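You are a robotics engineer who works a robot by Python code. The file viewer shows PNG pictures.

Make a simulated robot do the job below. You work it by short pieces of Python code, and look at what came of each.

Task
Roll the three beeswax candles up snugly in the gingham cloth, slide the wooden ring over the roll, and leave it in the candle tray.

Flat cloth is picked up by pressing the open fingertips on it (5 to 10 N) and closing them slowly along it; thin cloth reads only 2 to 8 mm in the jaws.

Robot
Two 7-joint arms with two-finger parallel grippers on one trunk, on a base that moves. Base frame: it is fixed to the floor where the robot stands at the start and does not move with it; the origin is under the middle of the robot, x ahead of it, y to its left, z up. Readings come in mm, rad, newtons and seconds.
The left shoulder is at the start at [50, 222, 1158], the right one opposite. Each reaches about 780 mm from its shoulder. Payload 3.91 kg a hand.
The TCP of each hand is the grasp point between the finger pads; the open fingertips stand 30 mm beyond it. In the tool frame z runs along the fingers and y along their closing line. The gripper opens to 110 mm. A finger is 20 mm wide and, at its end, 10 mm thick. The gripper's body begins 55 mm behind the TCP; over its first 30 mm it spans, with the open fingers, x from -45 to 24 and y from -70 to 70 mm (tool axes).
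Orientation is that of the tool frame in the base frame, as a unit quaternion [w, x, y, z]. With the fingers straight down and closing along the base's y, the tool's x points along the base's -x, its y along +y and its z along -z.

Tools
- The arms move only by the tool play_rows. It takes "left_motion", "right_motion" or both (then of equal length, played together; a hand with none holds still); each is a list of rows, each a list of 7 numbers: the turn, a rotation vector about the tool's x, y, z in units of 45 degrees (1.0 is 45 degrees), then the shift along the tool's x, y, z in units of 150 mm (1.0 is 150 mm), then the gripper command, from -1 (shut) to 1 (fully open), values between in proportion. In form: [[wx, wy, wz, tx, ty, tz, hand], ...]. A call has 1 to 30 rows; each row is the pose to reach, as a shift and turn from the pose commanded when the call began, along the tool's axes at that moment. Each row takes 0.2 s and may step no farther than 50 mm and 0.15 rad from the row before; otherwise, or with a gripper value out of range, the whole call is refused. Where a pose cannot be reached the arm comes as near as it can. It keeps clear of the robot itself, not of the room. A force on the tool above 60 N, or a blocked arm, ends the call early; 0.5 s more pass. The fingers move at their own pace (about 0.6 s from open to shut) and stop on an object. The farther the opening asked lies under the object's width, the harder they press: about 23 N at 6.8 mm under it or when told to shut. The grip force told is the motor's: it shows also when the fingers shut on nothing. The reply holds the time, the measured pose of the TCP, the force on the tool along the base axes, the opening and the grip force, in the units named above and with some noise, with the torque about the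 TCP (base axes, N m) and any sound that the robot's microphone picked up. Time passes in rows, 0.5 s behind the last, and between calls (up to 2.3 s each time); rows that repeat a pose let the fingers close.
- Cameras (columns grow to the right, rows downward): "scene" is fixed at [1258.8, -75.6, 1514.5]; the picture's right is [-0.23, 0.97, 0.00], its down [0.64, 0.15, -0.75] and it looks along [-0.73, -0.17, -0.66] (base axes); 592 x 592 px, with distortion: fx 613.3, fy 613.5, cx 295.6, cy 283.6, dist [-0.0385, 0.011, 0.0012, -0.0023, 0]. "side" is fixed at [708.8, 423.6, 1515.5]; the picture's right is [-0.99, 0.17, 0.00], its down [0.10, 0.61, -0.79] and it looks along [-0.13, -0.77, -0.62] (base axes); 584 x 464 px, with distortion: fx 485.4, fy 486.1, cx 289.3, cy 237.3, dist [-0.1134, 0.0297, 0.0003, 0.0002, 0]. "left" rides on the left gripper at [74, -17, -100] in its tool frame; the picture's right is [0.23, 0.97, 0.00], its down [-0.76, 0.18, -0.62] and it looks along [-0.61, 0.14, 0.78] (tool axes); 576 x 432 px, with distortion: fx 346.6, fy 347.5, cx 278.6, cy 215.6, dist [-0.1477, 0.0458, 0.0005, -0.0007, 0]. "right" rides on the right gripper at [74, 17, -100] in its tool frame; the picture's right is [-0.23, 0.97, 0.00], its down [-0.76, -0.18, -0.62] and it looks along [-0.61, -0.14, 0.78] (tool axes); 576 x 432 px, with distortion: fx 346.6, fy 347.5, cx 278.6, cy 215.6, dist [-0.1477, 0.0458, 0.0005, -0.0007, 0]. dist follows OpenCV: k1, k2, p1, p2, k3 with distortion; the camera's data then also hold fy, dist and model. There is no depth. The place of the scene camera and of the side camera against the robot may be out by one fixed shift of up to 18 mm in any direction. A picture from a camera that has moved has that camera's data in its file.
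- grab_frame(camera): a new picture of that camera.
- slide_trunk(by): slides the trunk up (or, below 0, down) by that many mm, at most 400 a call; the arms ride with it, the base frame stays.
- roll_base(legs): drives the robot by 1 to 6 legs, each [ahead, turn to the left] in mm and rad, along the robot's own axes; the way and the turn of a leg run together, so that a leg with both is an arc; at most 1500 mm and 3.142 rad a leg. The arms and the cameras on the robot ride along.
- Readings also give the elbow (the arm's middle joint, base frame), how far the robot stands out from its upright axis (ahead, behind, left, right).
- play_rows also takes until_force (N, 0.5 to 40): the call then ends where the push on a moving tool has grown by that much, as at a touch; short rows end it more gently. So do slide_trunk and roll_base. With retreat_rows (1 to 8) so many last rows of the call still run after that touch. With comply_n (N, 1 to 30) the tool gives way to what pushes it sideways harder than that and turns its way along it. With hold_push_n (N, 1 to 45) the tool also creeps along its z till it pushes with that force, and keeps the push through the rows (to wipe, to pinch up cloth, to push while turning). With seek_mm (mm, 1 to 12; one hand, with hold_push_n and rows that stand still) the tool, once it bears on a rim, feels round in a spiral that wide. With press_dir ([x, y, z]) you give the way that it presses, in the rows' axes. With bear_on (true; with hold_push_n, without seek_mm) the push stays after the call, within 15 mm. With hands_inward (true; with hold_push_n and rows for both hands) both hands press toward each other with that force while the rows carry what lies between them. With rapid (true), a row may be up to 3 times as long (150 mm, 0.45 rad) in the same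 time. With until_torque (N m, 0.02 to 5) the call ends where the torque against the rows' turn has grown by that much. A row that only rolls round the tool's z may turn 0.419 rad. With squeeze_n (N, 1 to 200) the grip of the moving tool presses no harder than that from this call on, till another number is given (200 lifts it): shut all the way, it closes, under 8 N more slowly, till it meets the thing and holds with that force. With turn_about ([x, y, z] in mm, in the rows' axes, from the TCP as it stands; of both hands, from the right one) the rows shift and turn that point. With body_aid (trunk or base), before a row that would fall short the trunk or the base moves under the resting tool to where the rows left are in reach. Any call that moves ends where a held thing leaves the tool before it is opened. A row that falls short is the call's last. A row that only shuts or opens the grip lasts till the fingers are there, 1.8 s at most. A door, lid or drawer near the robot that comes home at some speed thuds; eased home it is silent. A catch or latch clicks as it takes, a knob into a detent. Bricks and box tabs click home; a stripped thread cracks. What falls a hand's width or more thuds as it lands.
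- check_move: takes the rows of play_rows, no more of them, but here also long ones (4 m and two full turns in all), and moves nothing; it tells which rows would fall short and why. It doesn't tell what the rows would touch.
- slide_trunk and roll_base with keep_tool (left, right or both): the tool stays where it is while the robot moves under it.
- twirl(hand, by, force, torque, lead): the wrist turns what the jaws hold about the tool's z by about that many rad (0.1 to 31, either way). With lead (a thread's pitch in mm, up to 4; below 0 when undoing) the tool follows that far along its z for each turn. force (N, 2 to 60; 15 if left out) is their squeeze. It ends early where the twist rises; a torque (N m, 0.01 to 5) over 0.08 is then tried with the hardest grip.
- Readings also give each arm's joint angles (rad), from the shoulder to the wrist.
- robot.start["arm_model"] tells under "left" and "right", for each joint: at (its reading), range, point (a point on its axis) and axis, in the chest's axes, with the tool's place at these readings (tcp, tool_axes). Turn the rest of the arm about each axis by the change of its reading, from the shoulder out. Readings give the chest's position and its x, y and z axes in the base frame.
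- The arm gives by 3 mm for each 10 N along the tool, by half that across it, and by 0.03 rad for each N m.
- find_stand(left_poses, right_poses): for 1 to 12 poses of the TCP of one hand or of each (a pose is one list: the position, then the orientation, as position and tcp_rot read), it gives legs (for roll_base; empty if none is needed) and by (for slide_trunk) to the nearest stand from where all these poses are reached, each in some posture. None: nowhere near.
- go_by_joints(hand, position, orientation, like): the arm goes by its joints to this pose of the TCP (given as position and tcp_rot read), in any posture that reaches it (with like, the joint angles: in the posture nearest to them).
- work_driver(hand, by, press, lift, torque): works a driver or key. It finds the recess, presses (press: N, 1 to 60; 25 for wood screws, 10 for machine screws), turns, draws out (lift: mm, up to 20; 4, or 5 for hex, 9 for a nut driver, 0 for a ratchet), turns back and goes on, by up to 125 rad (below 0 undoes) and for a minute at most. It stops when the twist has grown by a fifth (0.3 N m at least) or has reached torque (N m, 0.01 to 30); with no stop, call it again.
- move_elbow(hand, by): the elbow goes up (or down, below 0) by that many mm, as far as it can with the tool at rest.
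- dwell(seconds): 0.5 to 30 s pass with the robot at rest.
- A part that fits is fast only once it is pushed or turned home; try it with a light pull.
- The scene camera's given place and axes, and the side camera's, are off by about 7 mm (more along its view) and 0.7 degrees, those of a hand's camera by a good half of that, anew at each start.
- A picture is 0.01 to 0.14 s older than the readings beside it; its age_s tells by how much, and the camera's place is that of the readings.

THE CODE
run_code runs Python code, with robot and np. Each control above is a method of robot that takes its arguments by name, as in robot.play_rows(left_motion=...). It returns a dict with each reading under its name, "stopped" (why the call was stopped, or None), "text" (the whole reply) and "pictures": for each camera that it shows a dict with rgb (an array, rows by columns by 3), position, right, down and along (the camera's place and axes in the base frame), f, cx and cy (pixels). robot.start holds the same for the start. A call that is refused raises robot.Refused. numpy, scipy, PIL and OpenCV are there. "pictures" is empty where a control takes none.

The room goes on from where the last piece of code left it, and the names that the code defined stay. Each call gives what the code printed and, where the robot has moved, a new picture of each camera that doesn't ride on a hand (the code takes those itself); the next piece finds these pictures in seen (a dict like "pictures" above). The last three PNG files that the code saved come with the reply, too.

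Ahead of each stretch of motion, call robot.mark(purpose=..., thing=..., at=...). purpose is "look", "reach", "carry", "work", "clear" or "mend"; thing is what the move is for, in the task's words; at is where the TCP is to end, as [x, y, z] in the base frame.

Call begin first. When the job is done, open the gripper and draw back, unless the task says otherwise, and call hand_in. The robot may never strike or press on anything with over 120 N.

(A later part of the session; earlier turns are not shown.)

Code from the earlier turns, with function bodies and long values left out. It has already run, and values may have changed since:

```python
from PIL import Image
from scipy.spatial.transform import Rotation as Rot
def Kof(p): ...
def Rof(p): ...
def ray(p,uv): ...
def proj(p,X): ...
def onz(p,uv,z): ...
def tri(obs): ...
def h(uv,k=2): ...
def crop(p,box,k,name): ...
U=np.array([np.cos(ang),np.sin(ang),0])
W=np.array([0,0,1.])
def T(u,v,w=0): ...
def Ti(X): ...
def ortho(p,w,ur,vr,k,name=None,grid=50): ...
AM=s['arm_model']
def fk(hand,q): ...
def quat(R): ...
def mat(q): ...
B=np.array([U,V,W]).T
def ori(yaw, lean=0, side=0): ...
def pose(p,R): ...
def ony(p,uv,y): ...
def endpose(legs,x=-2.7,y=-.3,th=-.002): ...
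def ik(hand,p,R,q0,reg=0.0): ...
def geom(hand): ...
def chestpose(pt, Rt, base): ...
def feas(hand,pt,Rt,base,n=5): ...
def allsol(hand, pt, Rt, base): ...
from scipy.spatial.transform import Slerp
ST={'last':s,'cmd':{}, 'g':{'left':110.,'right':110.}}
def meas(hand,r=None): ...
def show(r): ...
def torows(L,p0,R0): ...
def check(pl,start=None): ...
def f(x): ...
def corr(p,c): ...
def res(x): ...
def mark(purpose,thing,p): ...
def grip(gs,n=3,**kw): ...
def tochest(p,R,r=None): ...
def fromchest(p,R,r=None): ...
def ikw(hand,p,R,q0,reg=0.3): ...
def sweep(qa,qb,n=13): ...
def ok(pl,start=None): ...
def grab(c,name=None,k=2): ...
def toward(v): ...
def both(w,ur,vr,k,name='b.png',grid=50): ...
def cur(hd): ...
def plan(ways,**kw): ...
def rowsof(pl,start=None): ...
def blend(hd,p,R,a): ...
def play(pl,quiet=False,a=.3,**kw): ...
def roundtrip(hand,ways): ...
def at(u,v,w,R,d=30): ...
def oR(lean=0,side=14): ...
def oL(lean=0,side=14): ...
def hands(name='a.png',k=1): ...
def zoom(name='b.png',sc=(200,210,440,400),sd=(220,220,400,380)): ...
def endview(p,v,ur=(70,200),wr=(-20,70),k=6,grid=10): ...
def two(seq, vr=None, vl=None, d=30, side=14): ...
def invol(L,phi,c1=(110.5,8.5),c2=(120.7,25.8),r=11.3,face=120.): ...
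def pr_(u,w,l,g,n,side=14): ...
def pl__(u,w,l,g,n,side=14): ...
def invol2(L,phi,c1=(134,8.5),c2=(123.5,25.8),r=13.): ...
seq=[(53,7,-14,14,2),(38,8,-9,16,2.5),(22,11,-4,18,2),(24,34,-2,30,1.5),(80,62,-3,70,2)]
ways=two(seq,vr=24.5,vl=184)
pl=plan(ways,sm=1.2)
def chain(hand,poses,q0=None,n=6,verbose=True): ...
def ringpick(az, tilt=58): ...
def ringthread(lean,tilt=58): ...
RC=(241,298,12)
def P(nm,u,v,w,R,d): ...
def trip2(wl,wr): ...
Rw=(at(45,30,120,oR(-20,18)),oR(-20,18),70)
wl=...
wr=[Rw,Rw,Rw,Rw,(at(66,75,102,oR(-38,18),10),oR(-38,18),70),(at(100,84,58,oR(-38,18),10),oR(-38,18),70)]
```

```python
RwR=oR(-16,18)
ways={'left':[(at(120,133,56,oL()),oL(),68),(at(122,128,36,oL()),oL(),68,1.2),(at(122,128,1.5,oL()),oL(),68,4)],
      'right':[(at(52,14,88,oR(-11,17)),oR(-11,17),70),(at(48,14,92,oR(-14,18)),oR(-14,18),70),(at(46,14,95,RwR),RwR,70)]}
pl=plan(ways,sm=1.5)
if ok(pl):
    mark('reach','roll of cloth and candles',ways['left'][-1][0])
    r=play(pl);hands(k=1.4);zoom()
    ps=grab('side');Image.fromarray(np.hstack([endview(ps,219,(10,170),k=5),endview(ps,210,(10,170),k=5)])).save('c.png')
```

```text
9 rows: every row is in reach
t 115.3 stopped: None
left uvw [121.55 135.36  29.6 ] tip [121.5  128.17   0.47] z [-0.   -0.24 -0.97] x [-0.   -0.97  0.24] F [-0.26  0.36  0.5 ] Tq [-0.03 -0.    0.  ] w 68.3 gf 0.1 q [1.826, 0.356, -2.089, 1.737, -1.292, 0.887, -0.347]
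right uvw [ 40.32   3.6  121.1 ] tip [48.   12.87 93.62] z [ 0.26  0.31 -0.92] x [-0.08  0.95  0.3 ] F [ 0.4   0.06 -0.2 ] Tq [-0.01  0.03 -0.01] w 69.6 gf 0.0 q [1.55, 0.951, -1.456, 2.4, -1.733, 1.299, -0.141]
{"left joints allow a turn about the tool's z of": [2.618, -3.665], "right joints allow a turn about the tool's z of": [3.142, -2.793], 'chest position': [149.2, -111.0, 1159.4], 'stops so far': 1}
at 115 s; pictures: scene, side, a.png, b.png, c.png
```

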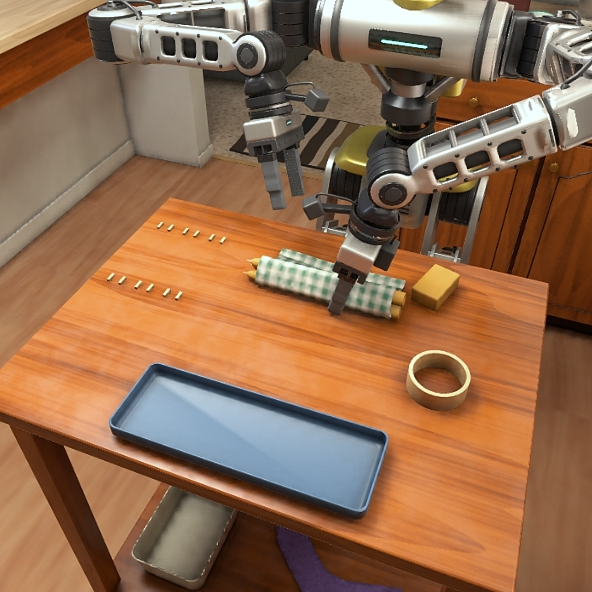

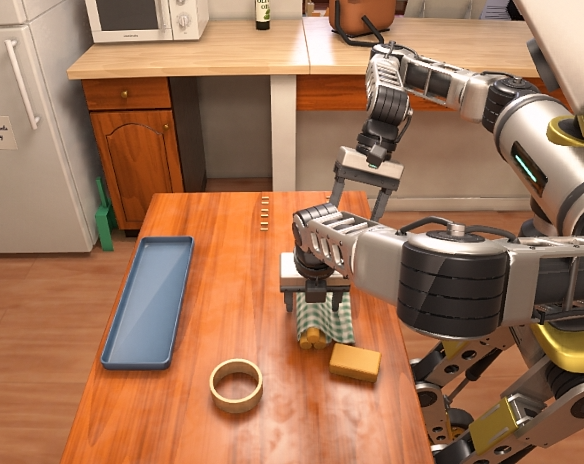

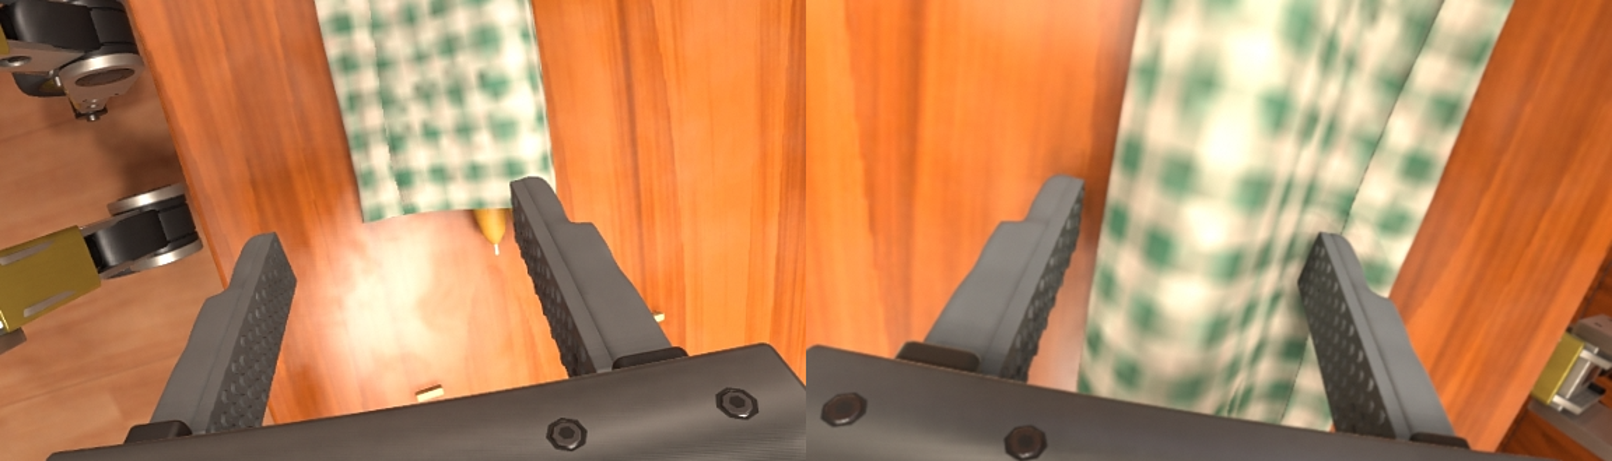

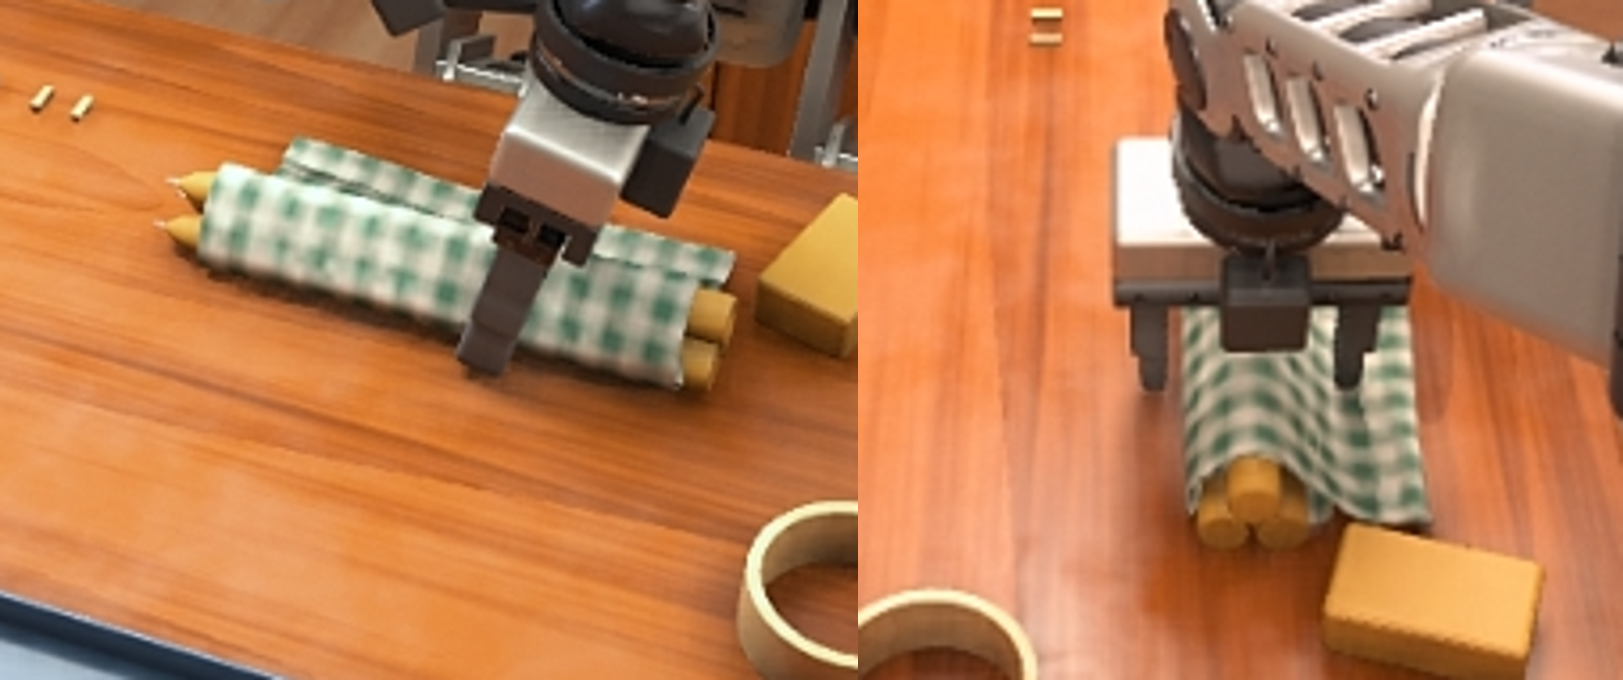

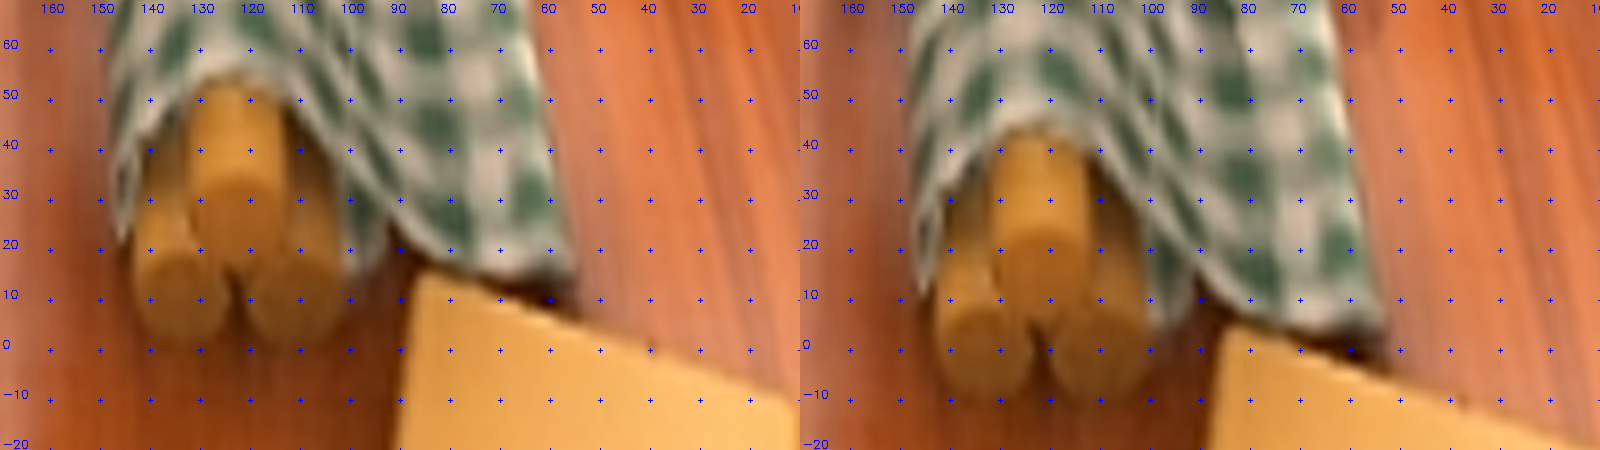

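```python
mark('work','roll of cloth and candles',at(123.5,128,1.5,oL()))
pl=plan({'left':[(at(123.5,128,1.8,oL()),oL(),46,4),(at(123.5,128,1.8,oL()),oL(),30,3),(at(123.5,128,1.8,oL()),oL(),0,1)]},sm=.5,hold=2)
r=play(pl,squeeze_n=20)
def ends(name='c.png',ur=(10,170),wr=(-20,70),v1=219,v2=210,k=5):
    ps=grab('side');Image.fromarray(np.hstack([endview(ps,v1,ur,wr,k=k),endview(ps,v2,ur,wr,k=k)])).save(name)
hands(k=1.4);zoom();ends()
```

```text
t 117.9 stopped: stopped in row 7 (left hand): the force on the tool passed its limit at 77 N (the readings are from after the stop); the commanded pose is now the measured one
left uvw [125.72 135.9   32.2 ] tip [125.66 128.72   3.07] z [-0.   -0.24 -0.97] x [-0.   -0.97  0.24] F [-0.23  0.17  1.3 ] Tq [-0.01 -0.    0.02] w 41.7 gf 17.3 q [1.824, 0.356, -2.086, 1.728, -1.288, 0.894, -0.356]
right uvw [ 40.21   3.69 121.1 ] tip [47.89 12.96 93.62] z [ 0.26  0.31 -0.92] x [-0.08  0.95  0.3 ] F [-1.12  0.03  0.  ] Tq [-0.01  0.02  0.04] w 69.6 gf 0.1 q [1.55, 0.951, -1.456, 2.4, -1.733, 1.3, -0.141]
{"left joints allow a turn about the tool's z of": [2.618, -3.665], 'chest position': [149.1, -111.0, 1159.4], 'stops so far': '2, the hardest at 77 N', 'stopped in row 7 (left hand)': 'the force on the tool passed its limit at 77 N (the readings are from after the stop); the commanded pose is now the measured one'}
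at 118 s; hardest force stop 77 N; pictures: scene, side, a.png, b.png, c.png
```

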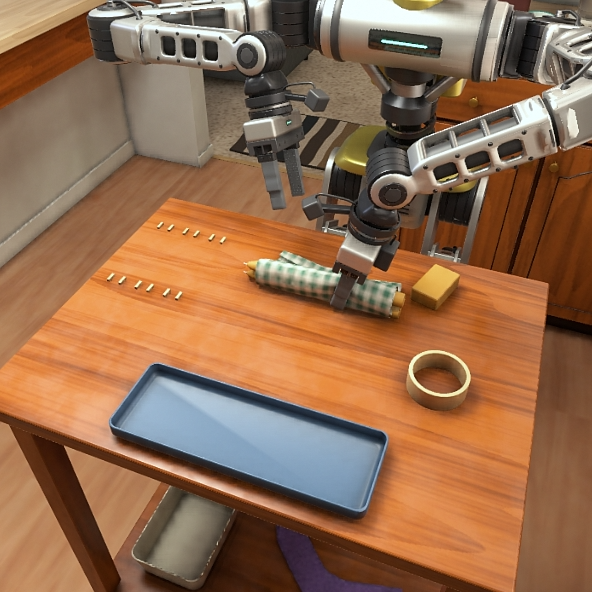

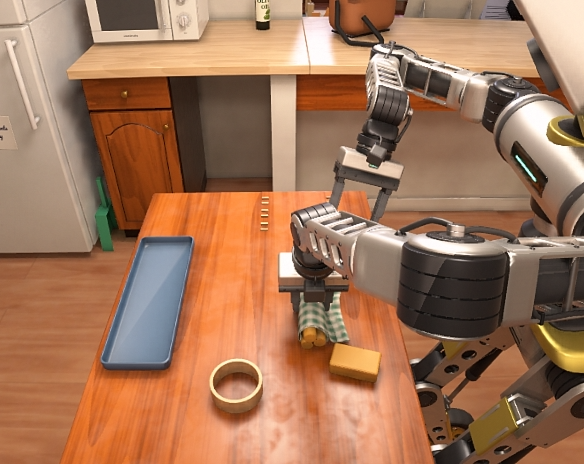

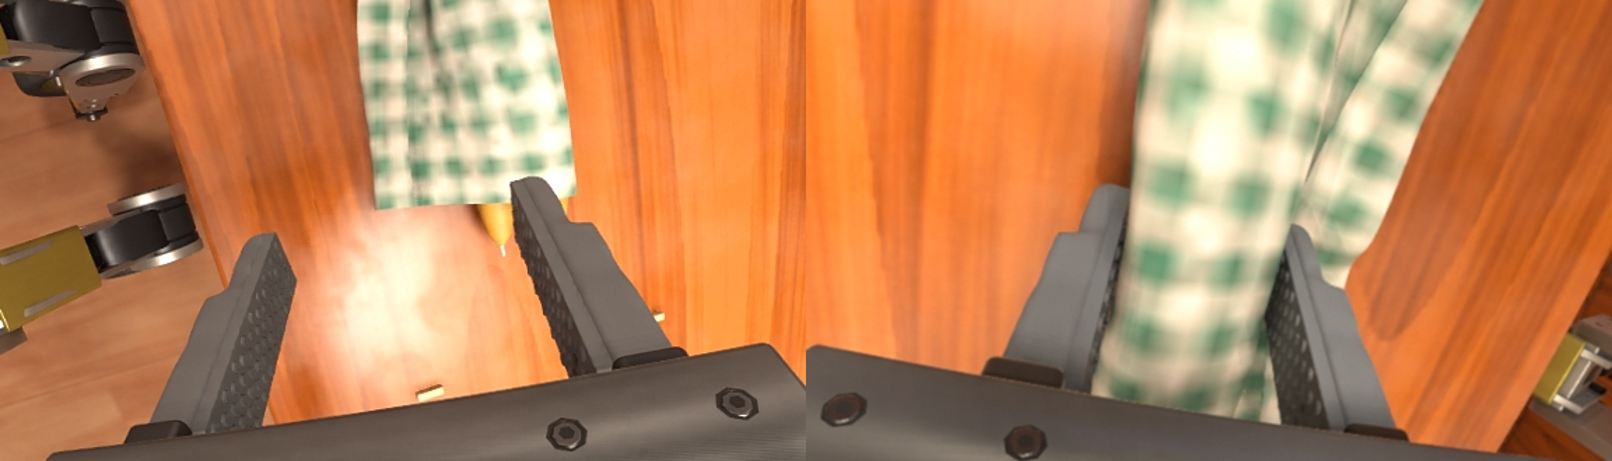

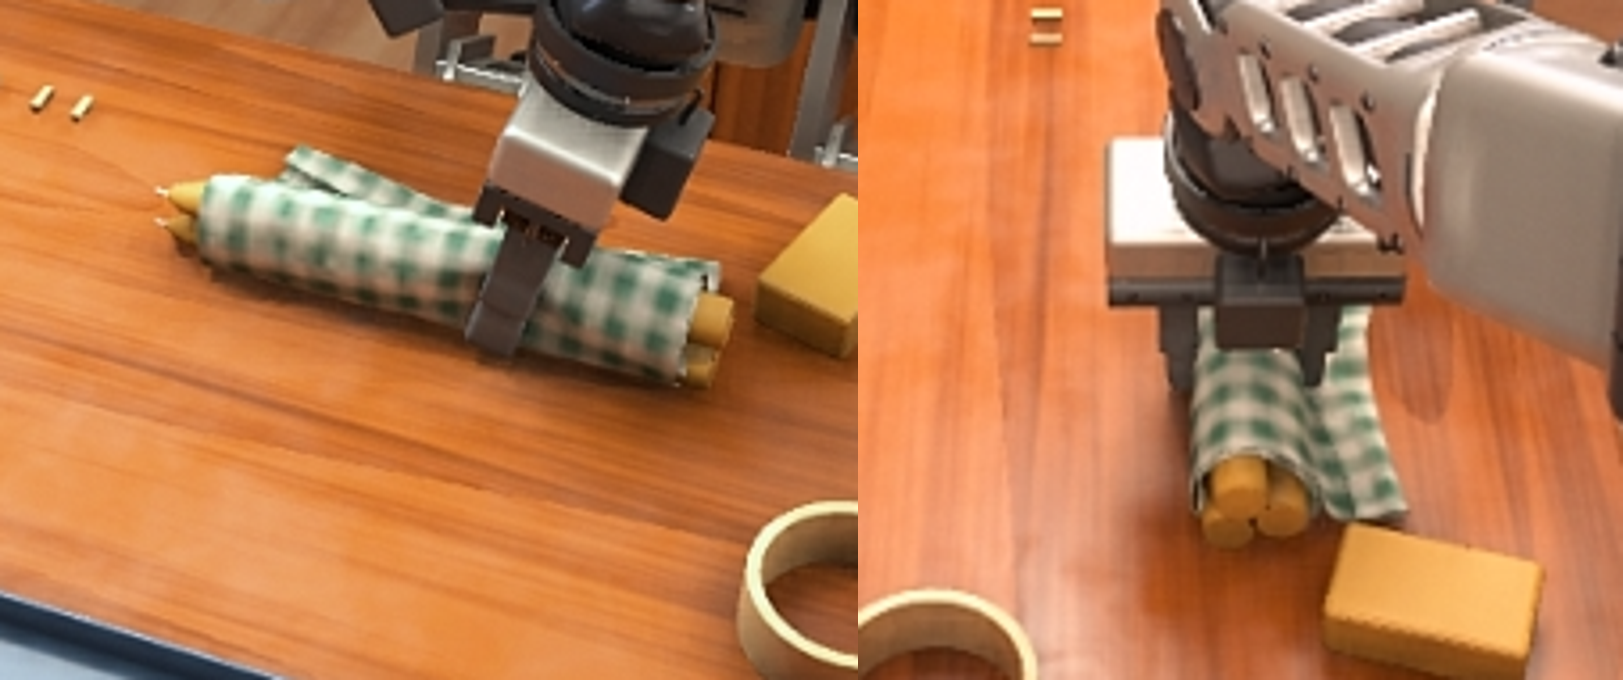

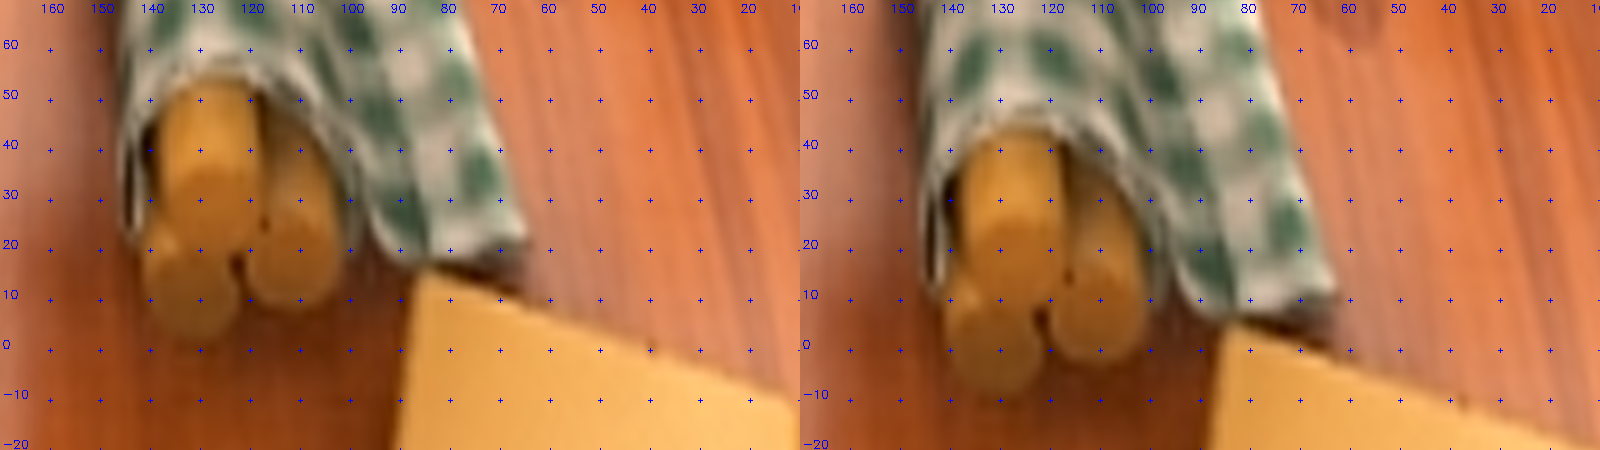

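```python
ST['g']['left']=0
p0,R0=cur('left');c0=Ti(p0+15*R0[:,2]);print(c0)
pl=plan({'left':[(at(c0[0],c0[1],c0[2]+10,oL(2),15),oL(2),0,3),(at(c0[0]-3,c0[1],c0[2]+28,oL(14),15),oL(14),0,3)]},sm=1.5)
if ok(pl):
    mark('work','roll of cloth and candles, turned to wind up the end',at(110,c0[1],62,oL(50),15))
    r=play(pl);hands(k=1.4);zoom();ends(wr=(-20,90))
```

```text
[125.69 132.31  17.64]
8 rows: every row is in reach
t 119.9 stopped: None
left uvw [124.75 136.26  60.8 ] tip [117.92 128.94  32.52] z [-0.23 -0.24 -0.94] x [ 0.06 -0.97  0.24] F [-0.32  0.76  1.2 ] Tq [-0.01 -0.   -0.02] w 15.7 gf 2.8 q [1.773, 0.349, -1.967, 1.543, -1.012, 1.148, -0.543]
right uvw [ 40.21   3.69 121.2 ] tip [47.89 12.96 93.72] z [ 0.26  0.31 -0.92] x [-0.08  0.95  0.3 ] F [-0.57  0.42  0.1 ] Tq [ 0.01 -0.03  0.04] w 69.6 gf 0.0 q [1.55, 0.951, -1.456, 2.4, -1.733, 1.3, -0.141]
{"left joints allow a turn about the tool's z of": [2.443, -4.014], 'chest position': [149.1, -111.0, 1159.4], 'stops so far': '2, the hardest at 77 N'}
at 121 s; pictures: scene, side, a.png, b.png, c.png
```

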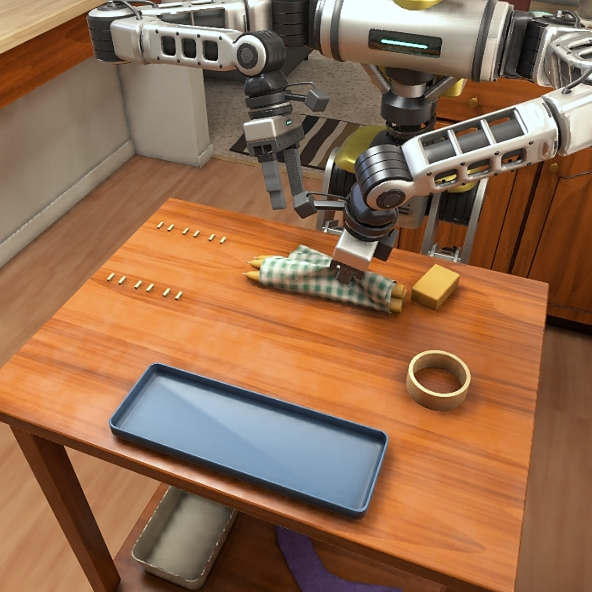

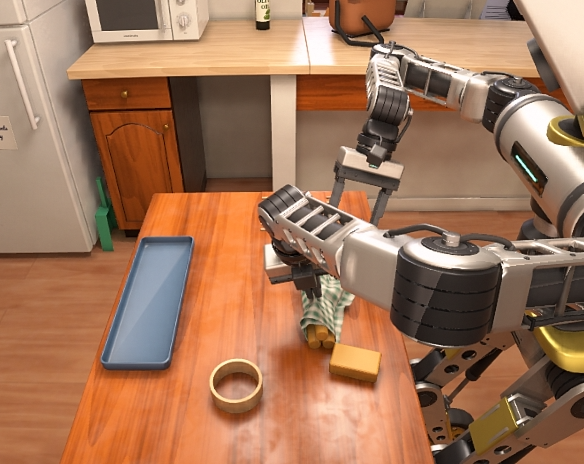

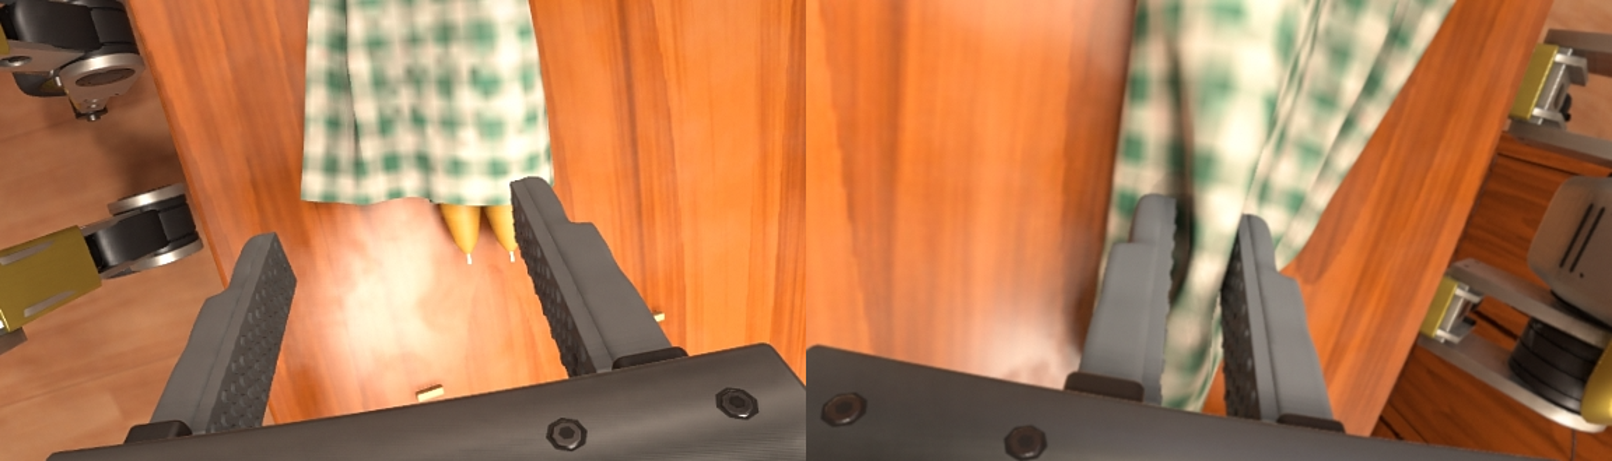

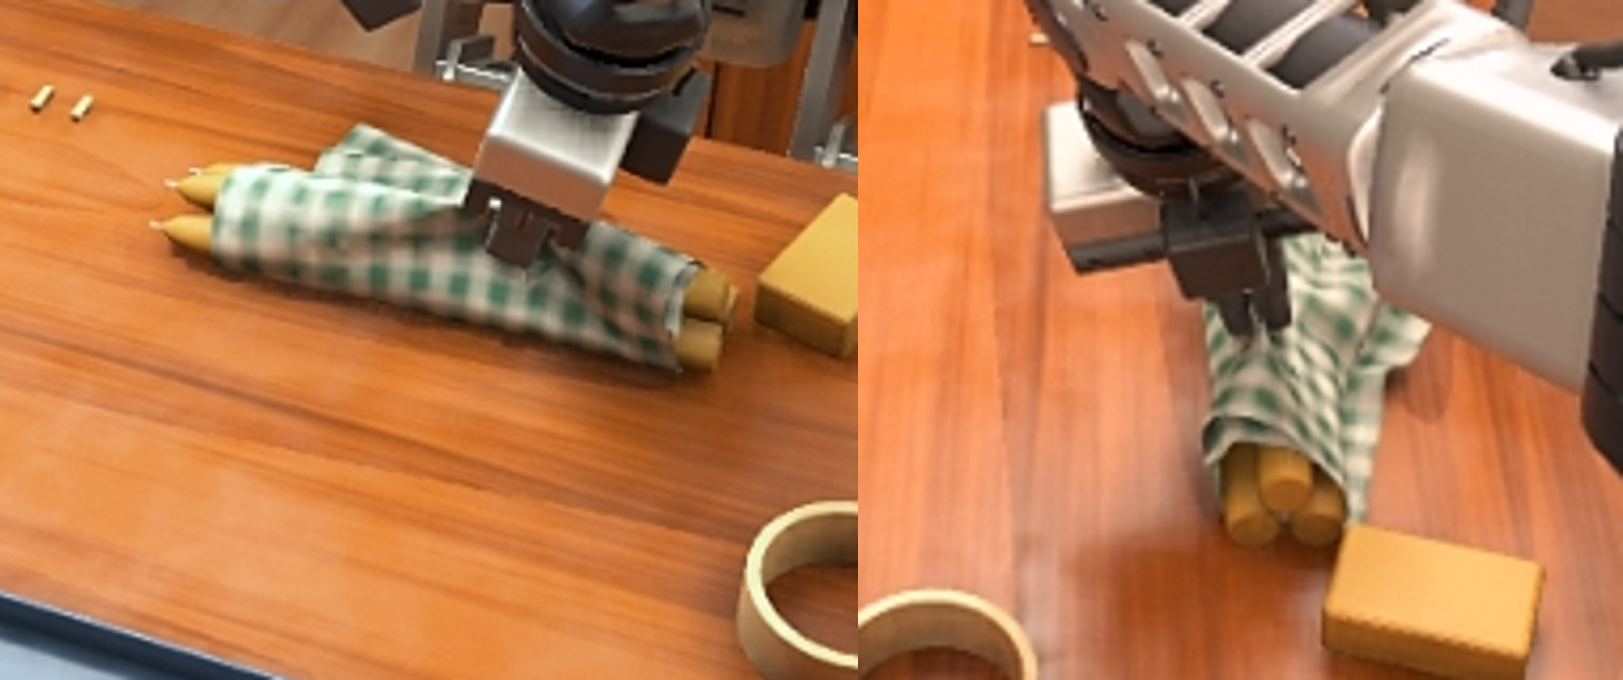

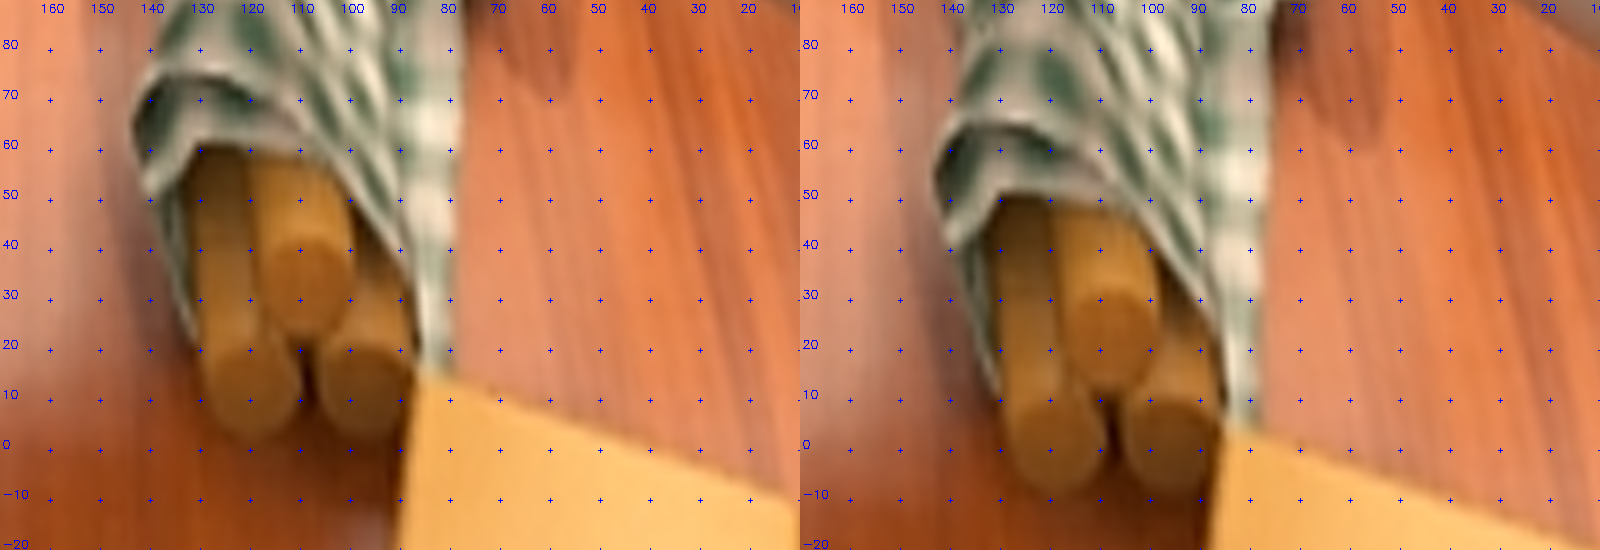

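```python
pa=grab('right');pb=grab('left');show(ST['last'])
im=Image.fromarray(pa['rgb'][:300,130:480]).resize((1050,900),Image.BICUBIC);im.save('a.png')
crop(grab('scene'),(230,230,430,330),7,'b.png')
crop(grab('side'),(280,260,380,360),9,'c.png')
```

```text
t 119.9 stopped: None
left uvw [124.75 136.26  60.8 ] tip [117.92 128.94  32.52] z [-0.23 -0.24 -0.94] x [ 0.06 -0.97  0.24] F [-0.32  0.76  1.2 ] Tq [-0.01 -0.   -0.02] w 15.7 gf 2.8 q [1.773, 0.349, -1.967, 1.543, -1.012, 1.148, -0.543]
right uvw [ 40.21   3.69 121.2 ] tip [47.89 12.96 93.72] z [ 0.26  0.31 -0.92] x [-0.08  0.95  0.3 ] F [-0.57  0.42  0.1 ] Tq [ 0.01 -0.03  0.04] w 69.6 gf 0.0 q [1.55, 0.951, -1.456, 2.4, -1.733, 1.3, -0.141]
{"left joints allow a turn about the tool's z of": [2.443, -4.014], 'chest position': [149.1, -111.0, 1159.4], 'stops so far': '2, the hardest at 77 N', 'taken': ''}
at 124 s; pictures: a.png, b.png, c.png
```

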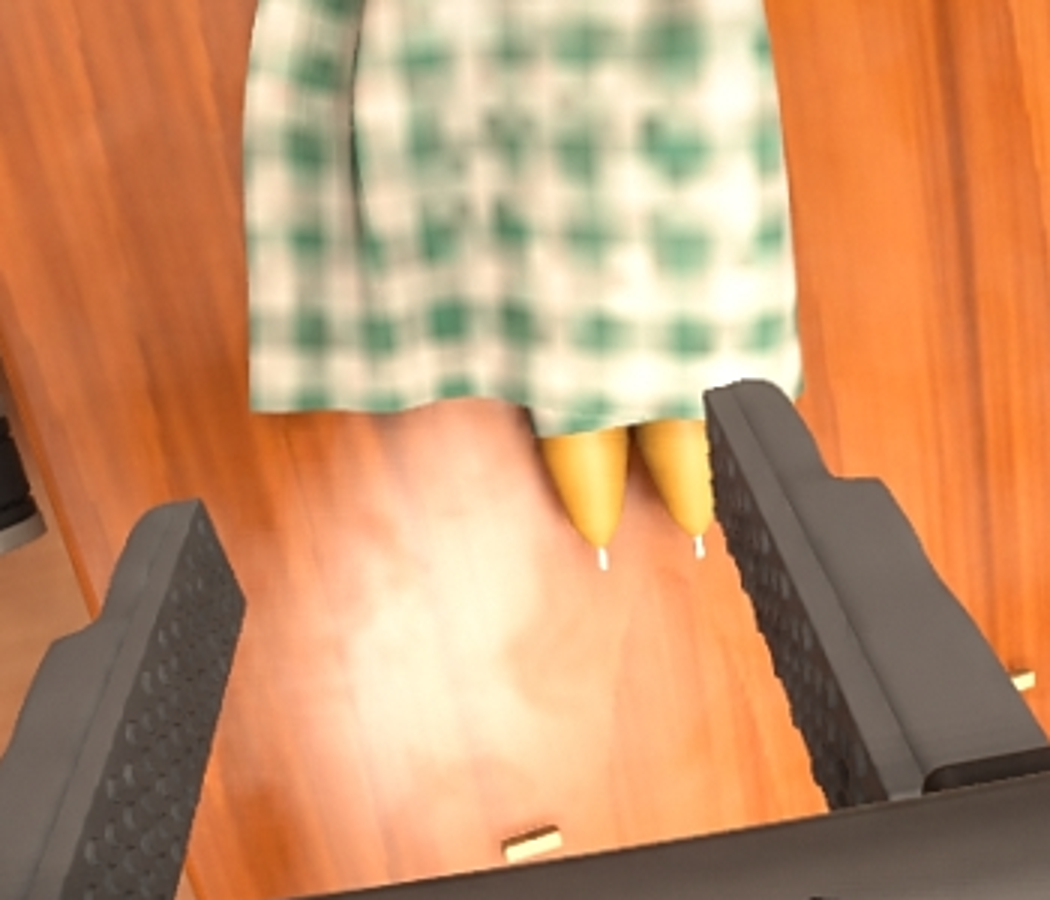

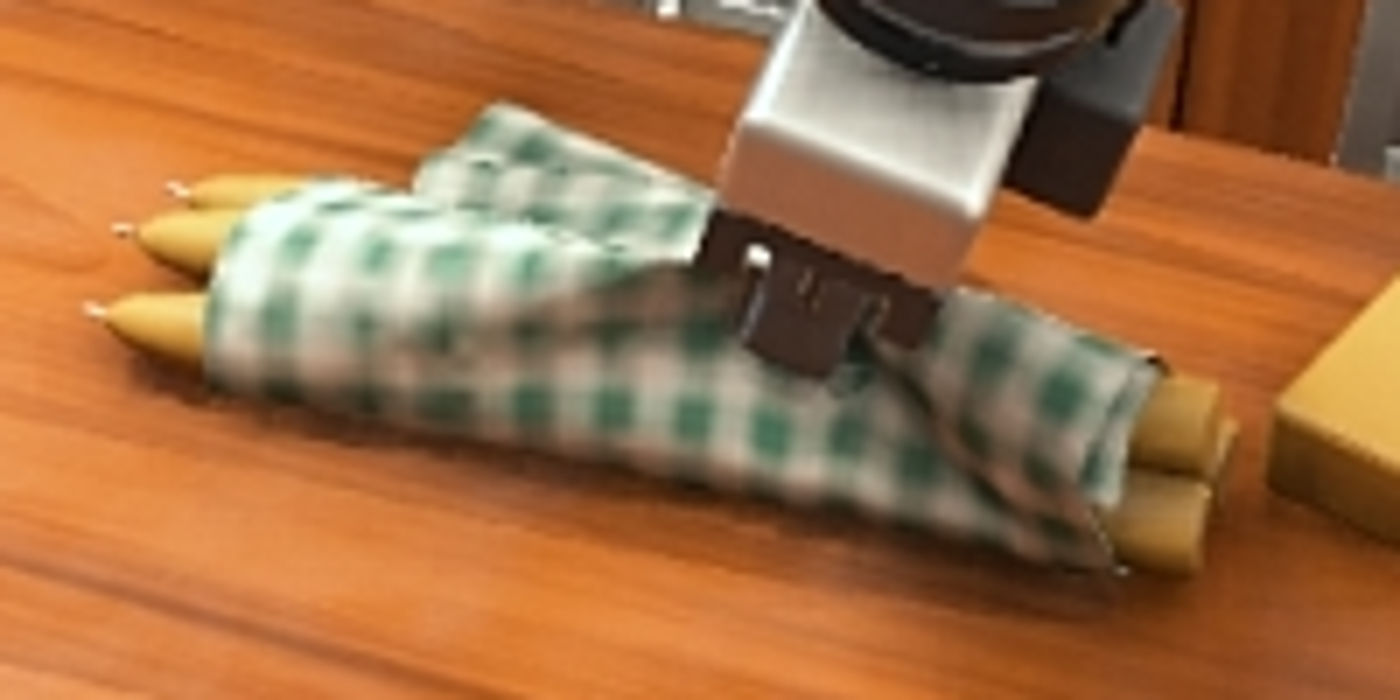

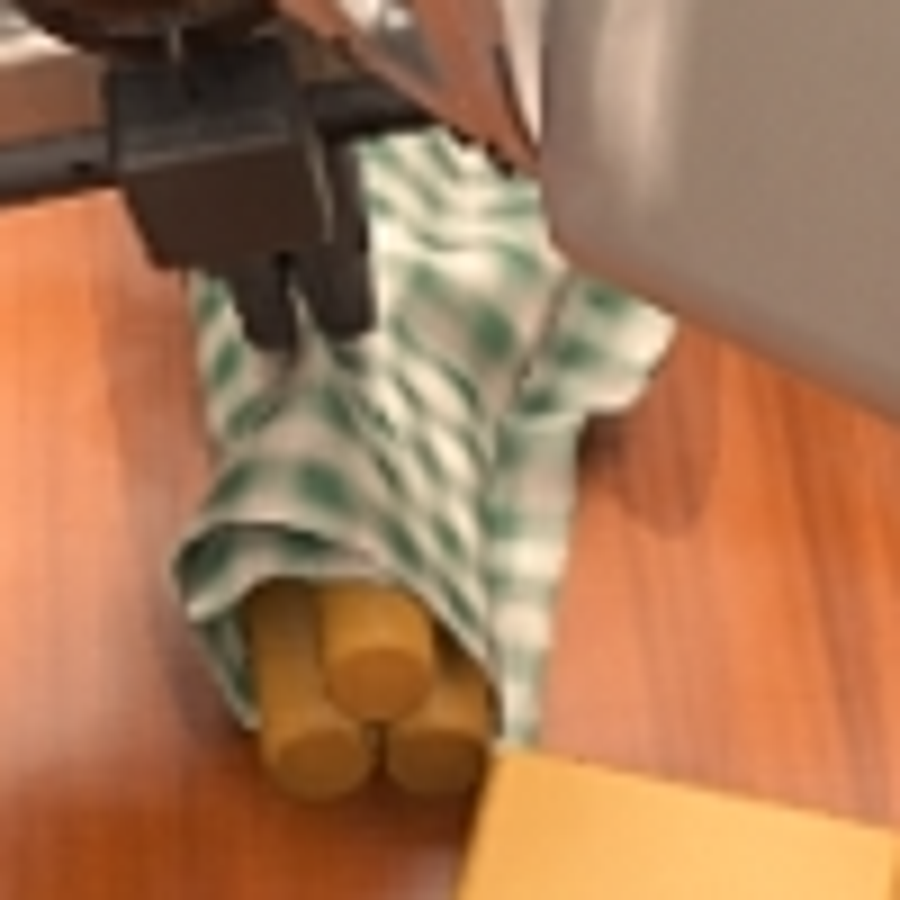

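```python
p0,R0=cur('left')
mark('mend','roll of cloth and candles, let go after the slip',at(110,190,85,oL()))
pl=plan({'left':[(p0-2*W,R0,22,2),(p0-2*W,R0,36,1.5),(p0+32*W+5*U,oL(10),36,2),(at(112,185,88,oL(3)),oL(3),36,2)]},sm=1.2)
if ok(pl):
    r=play(pl);hands(k=1.4);zoom();ends(wr=(-20,90))
```

```text
9 rows: every row is in reach
t 127.3 stopped: None
left uvw [111.41 194.4  114.9 ] tip [109.9  187.01  85.86] z [-0.05 -0.25 -0.97] x [ 0.02 -0.97  0.25] F [-0.52  0.12 -0.8 ] Tq [-0.03  0.02 -0.01] w 35.9 gf 0.0 q [1.955, 0.593, -1.97, 1.845, -1.143, 1.119, -0.463]
right uvw [ 40.21   3.69 121.2 ] tip [47.89 12.96 93.72] z [ 0.26  0.31 -0.92] x [-0.08  0.95  0.3 ] F [ 0.24  0.44 -1.  ] Tq [ 0.01  0.02 -0.01] w 69.6 gf 0.0 q [1.55, 0.951, -1.456, 2.398, -1.733, 1.299, -0.141]
{"left joints allow a turn about the tool's z of": [2.618, -3.84], 'chest position': [149.1, -110.9, 1159.4], 'stops so far': '2, the hardest at 77 N'}
at 127 s; pictures: scene, side, a.png, b.png, c.png
```

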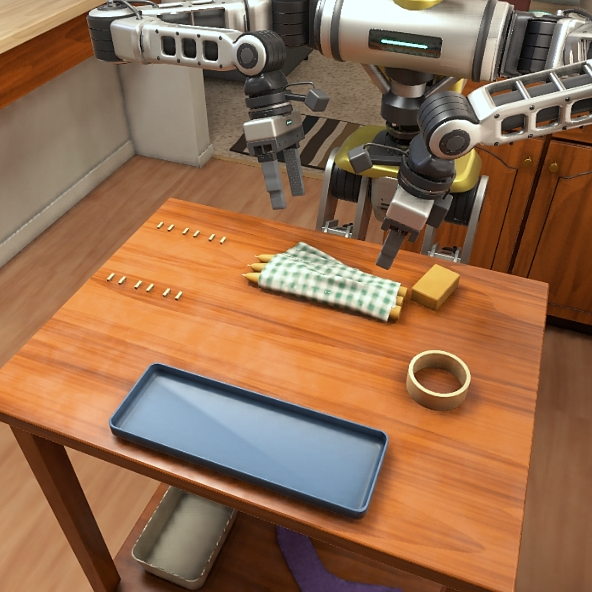

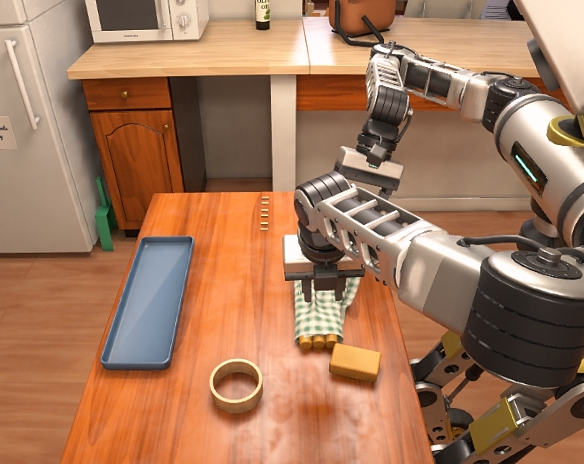

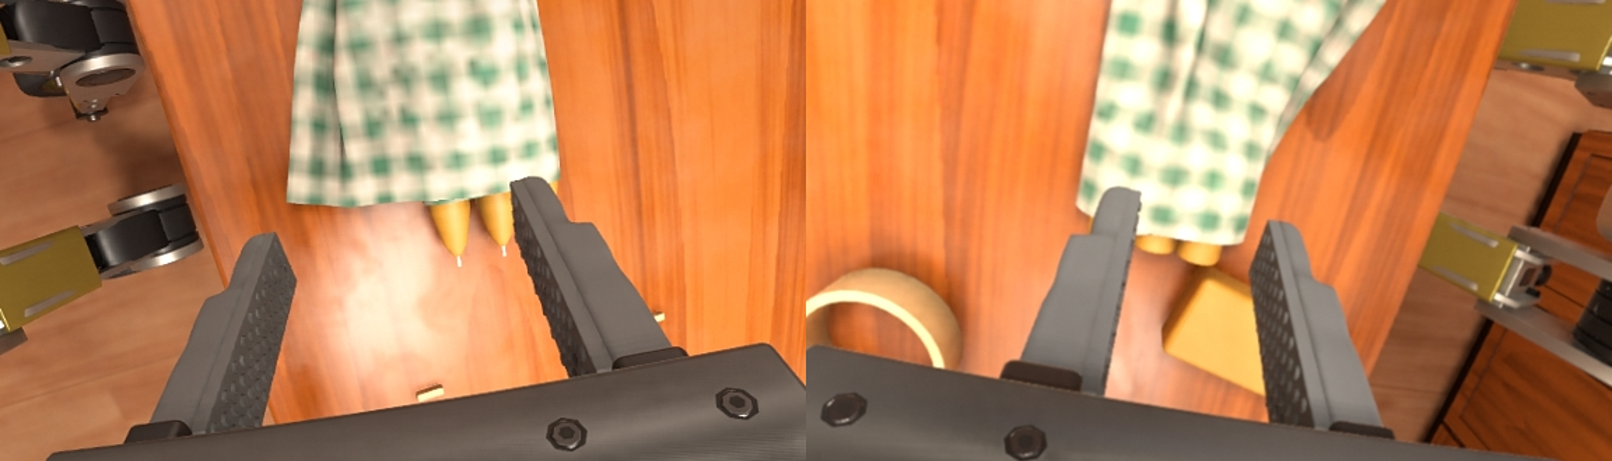

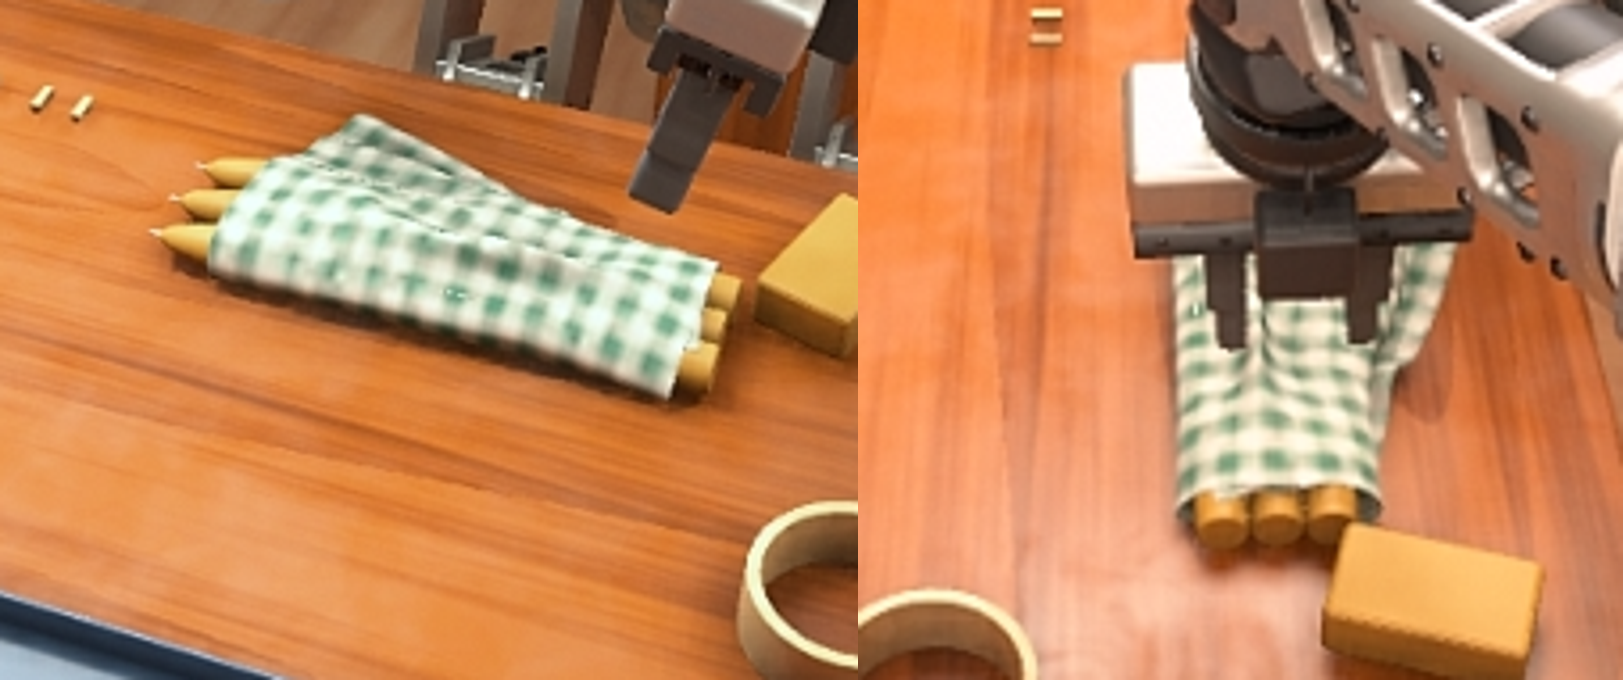

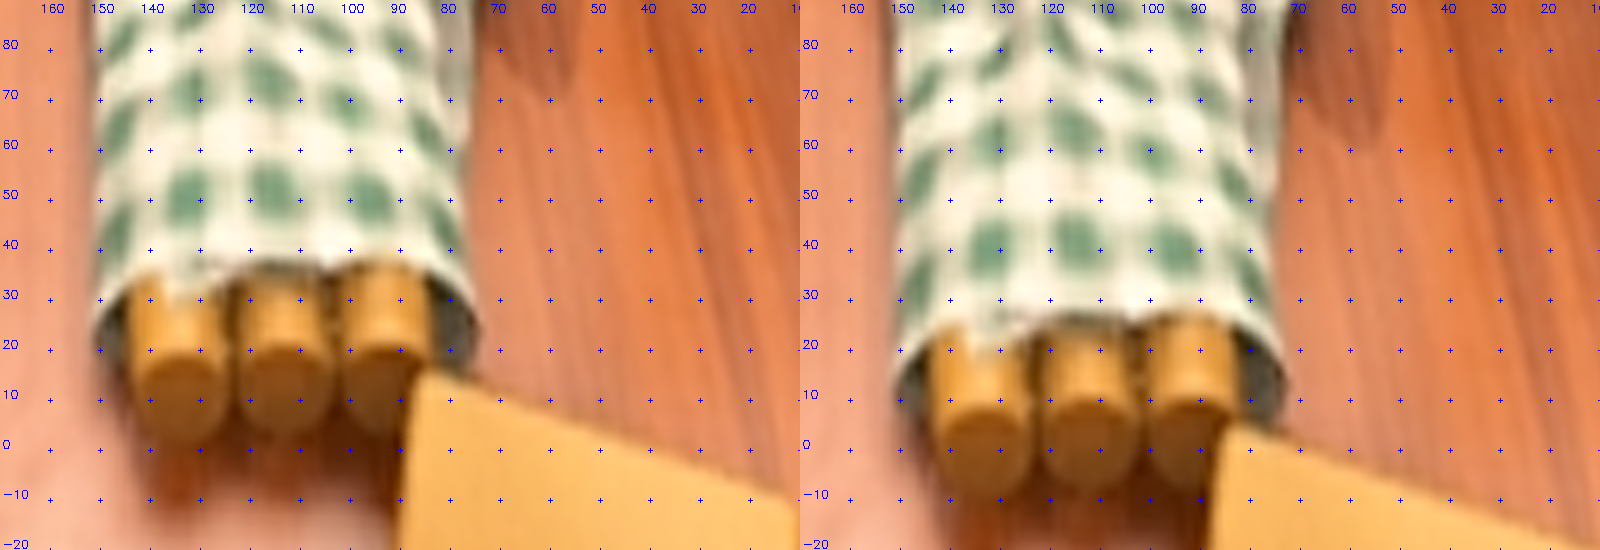

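```python
pa=grab('right');pb=grab('left');pc=grab('scene');ps=grab('side')
Image.fromarray(np.hstack([ortho(pb,5,(10,170),(100,250),4.5,None,10),ortho(pa,5,(10,170),(-40,110),4.5,None,10)])).save('a.png')
Image.fromarray(np.vstack([ortho(pc,5,(10,170),(-40,250),3.5,None,20),ortho(ps,5,(10,170),(-40,250),3.5,None,20)])).save('b.png')
Image.fromarray(pb['rgb'][:260,120:460]).resize((1190,910),Image.BICUBIC).save('c.png')
```

```text
at 127 s; pictures: a.png, b.png, c.png
```

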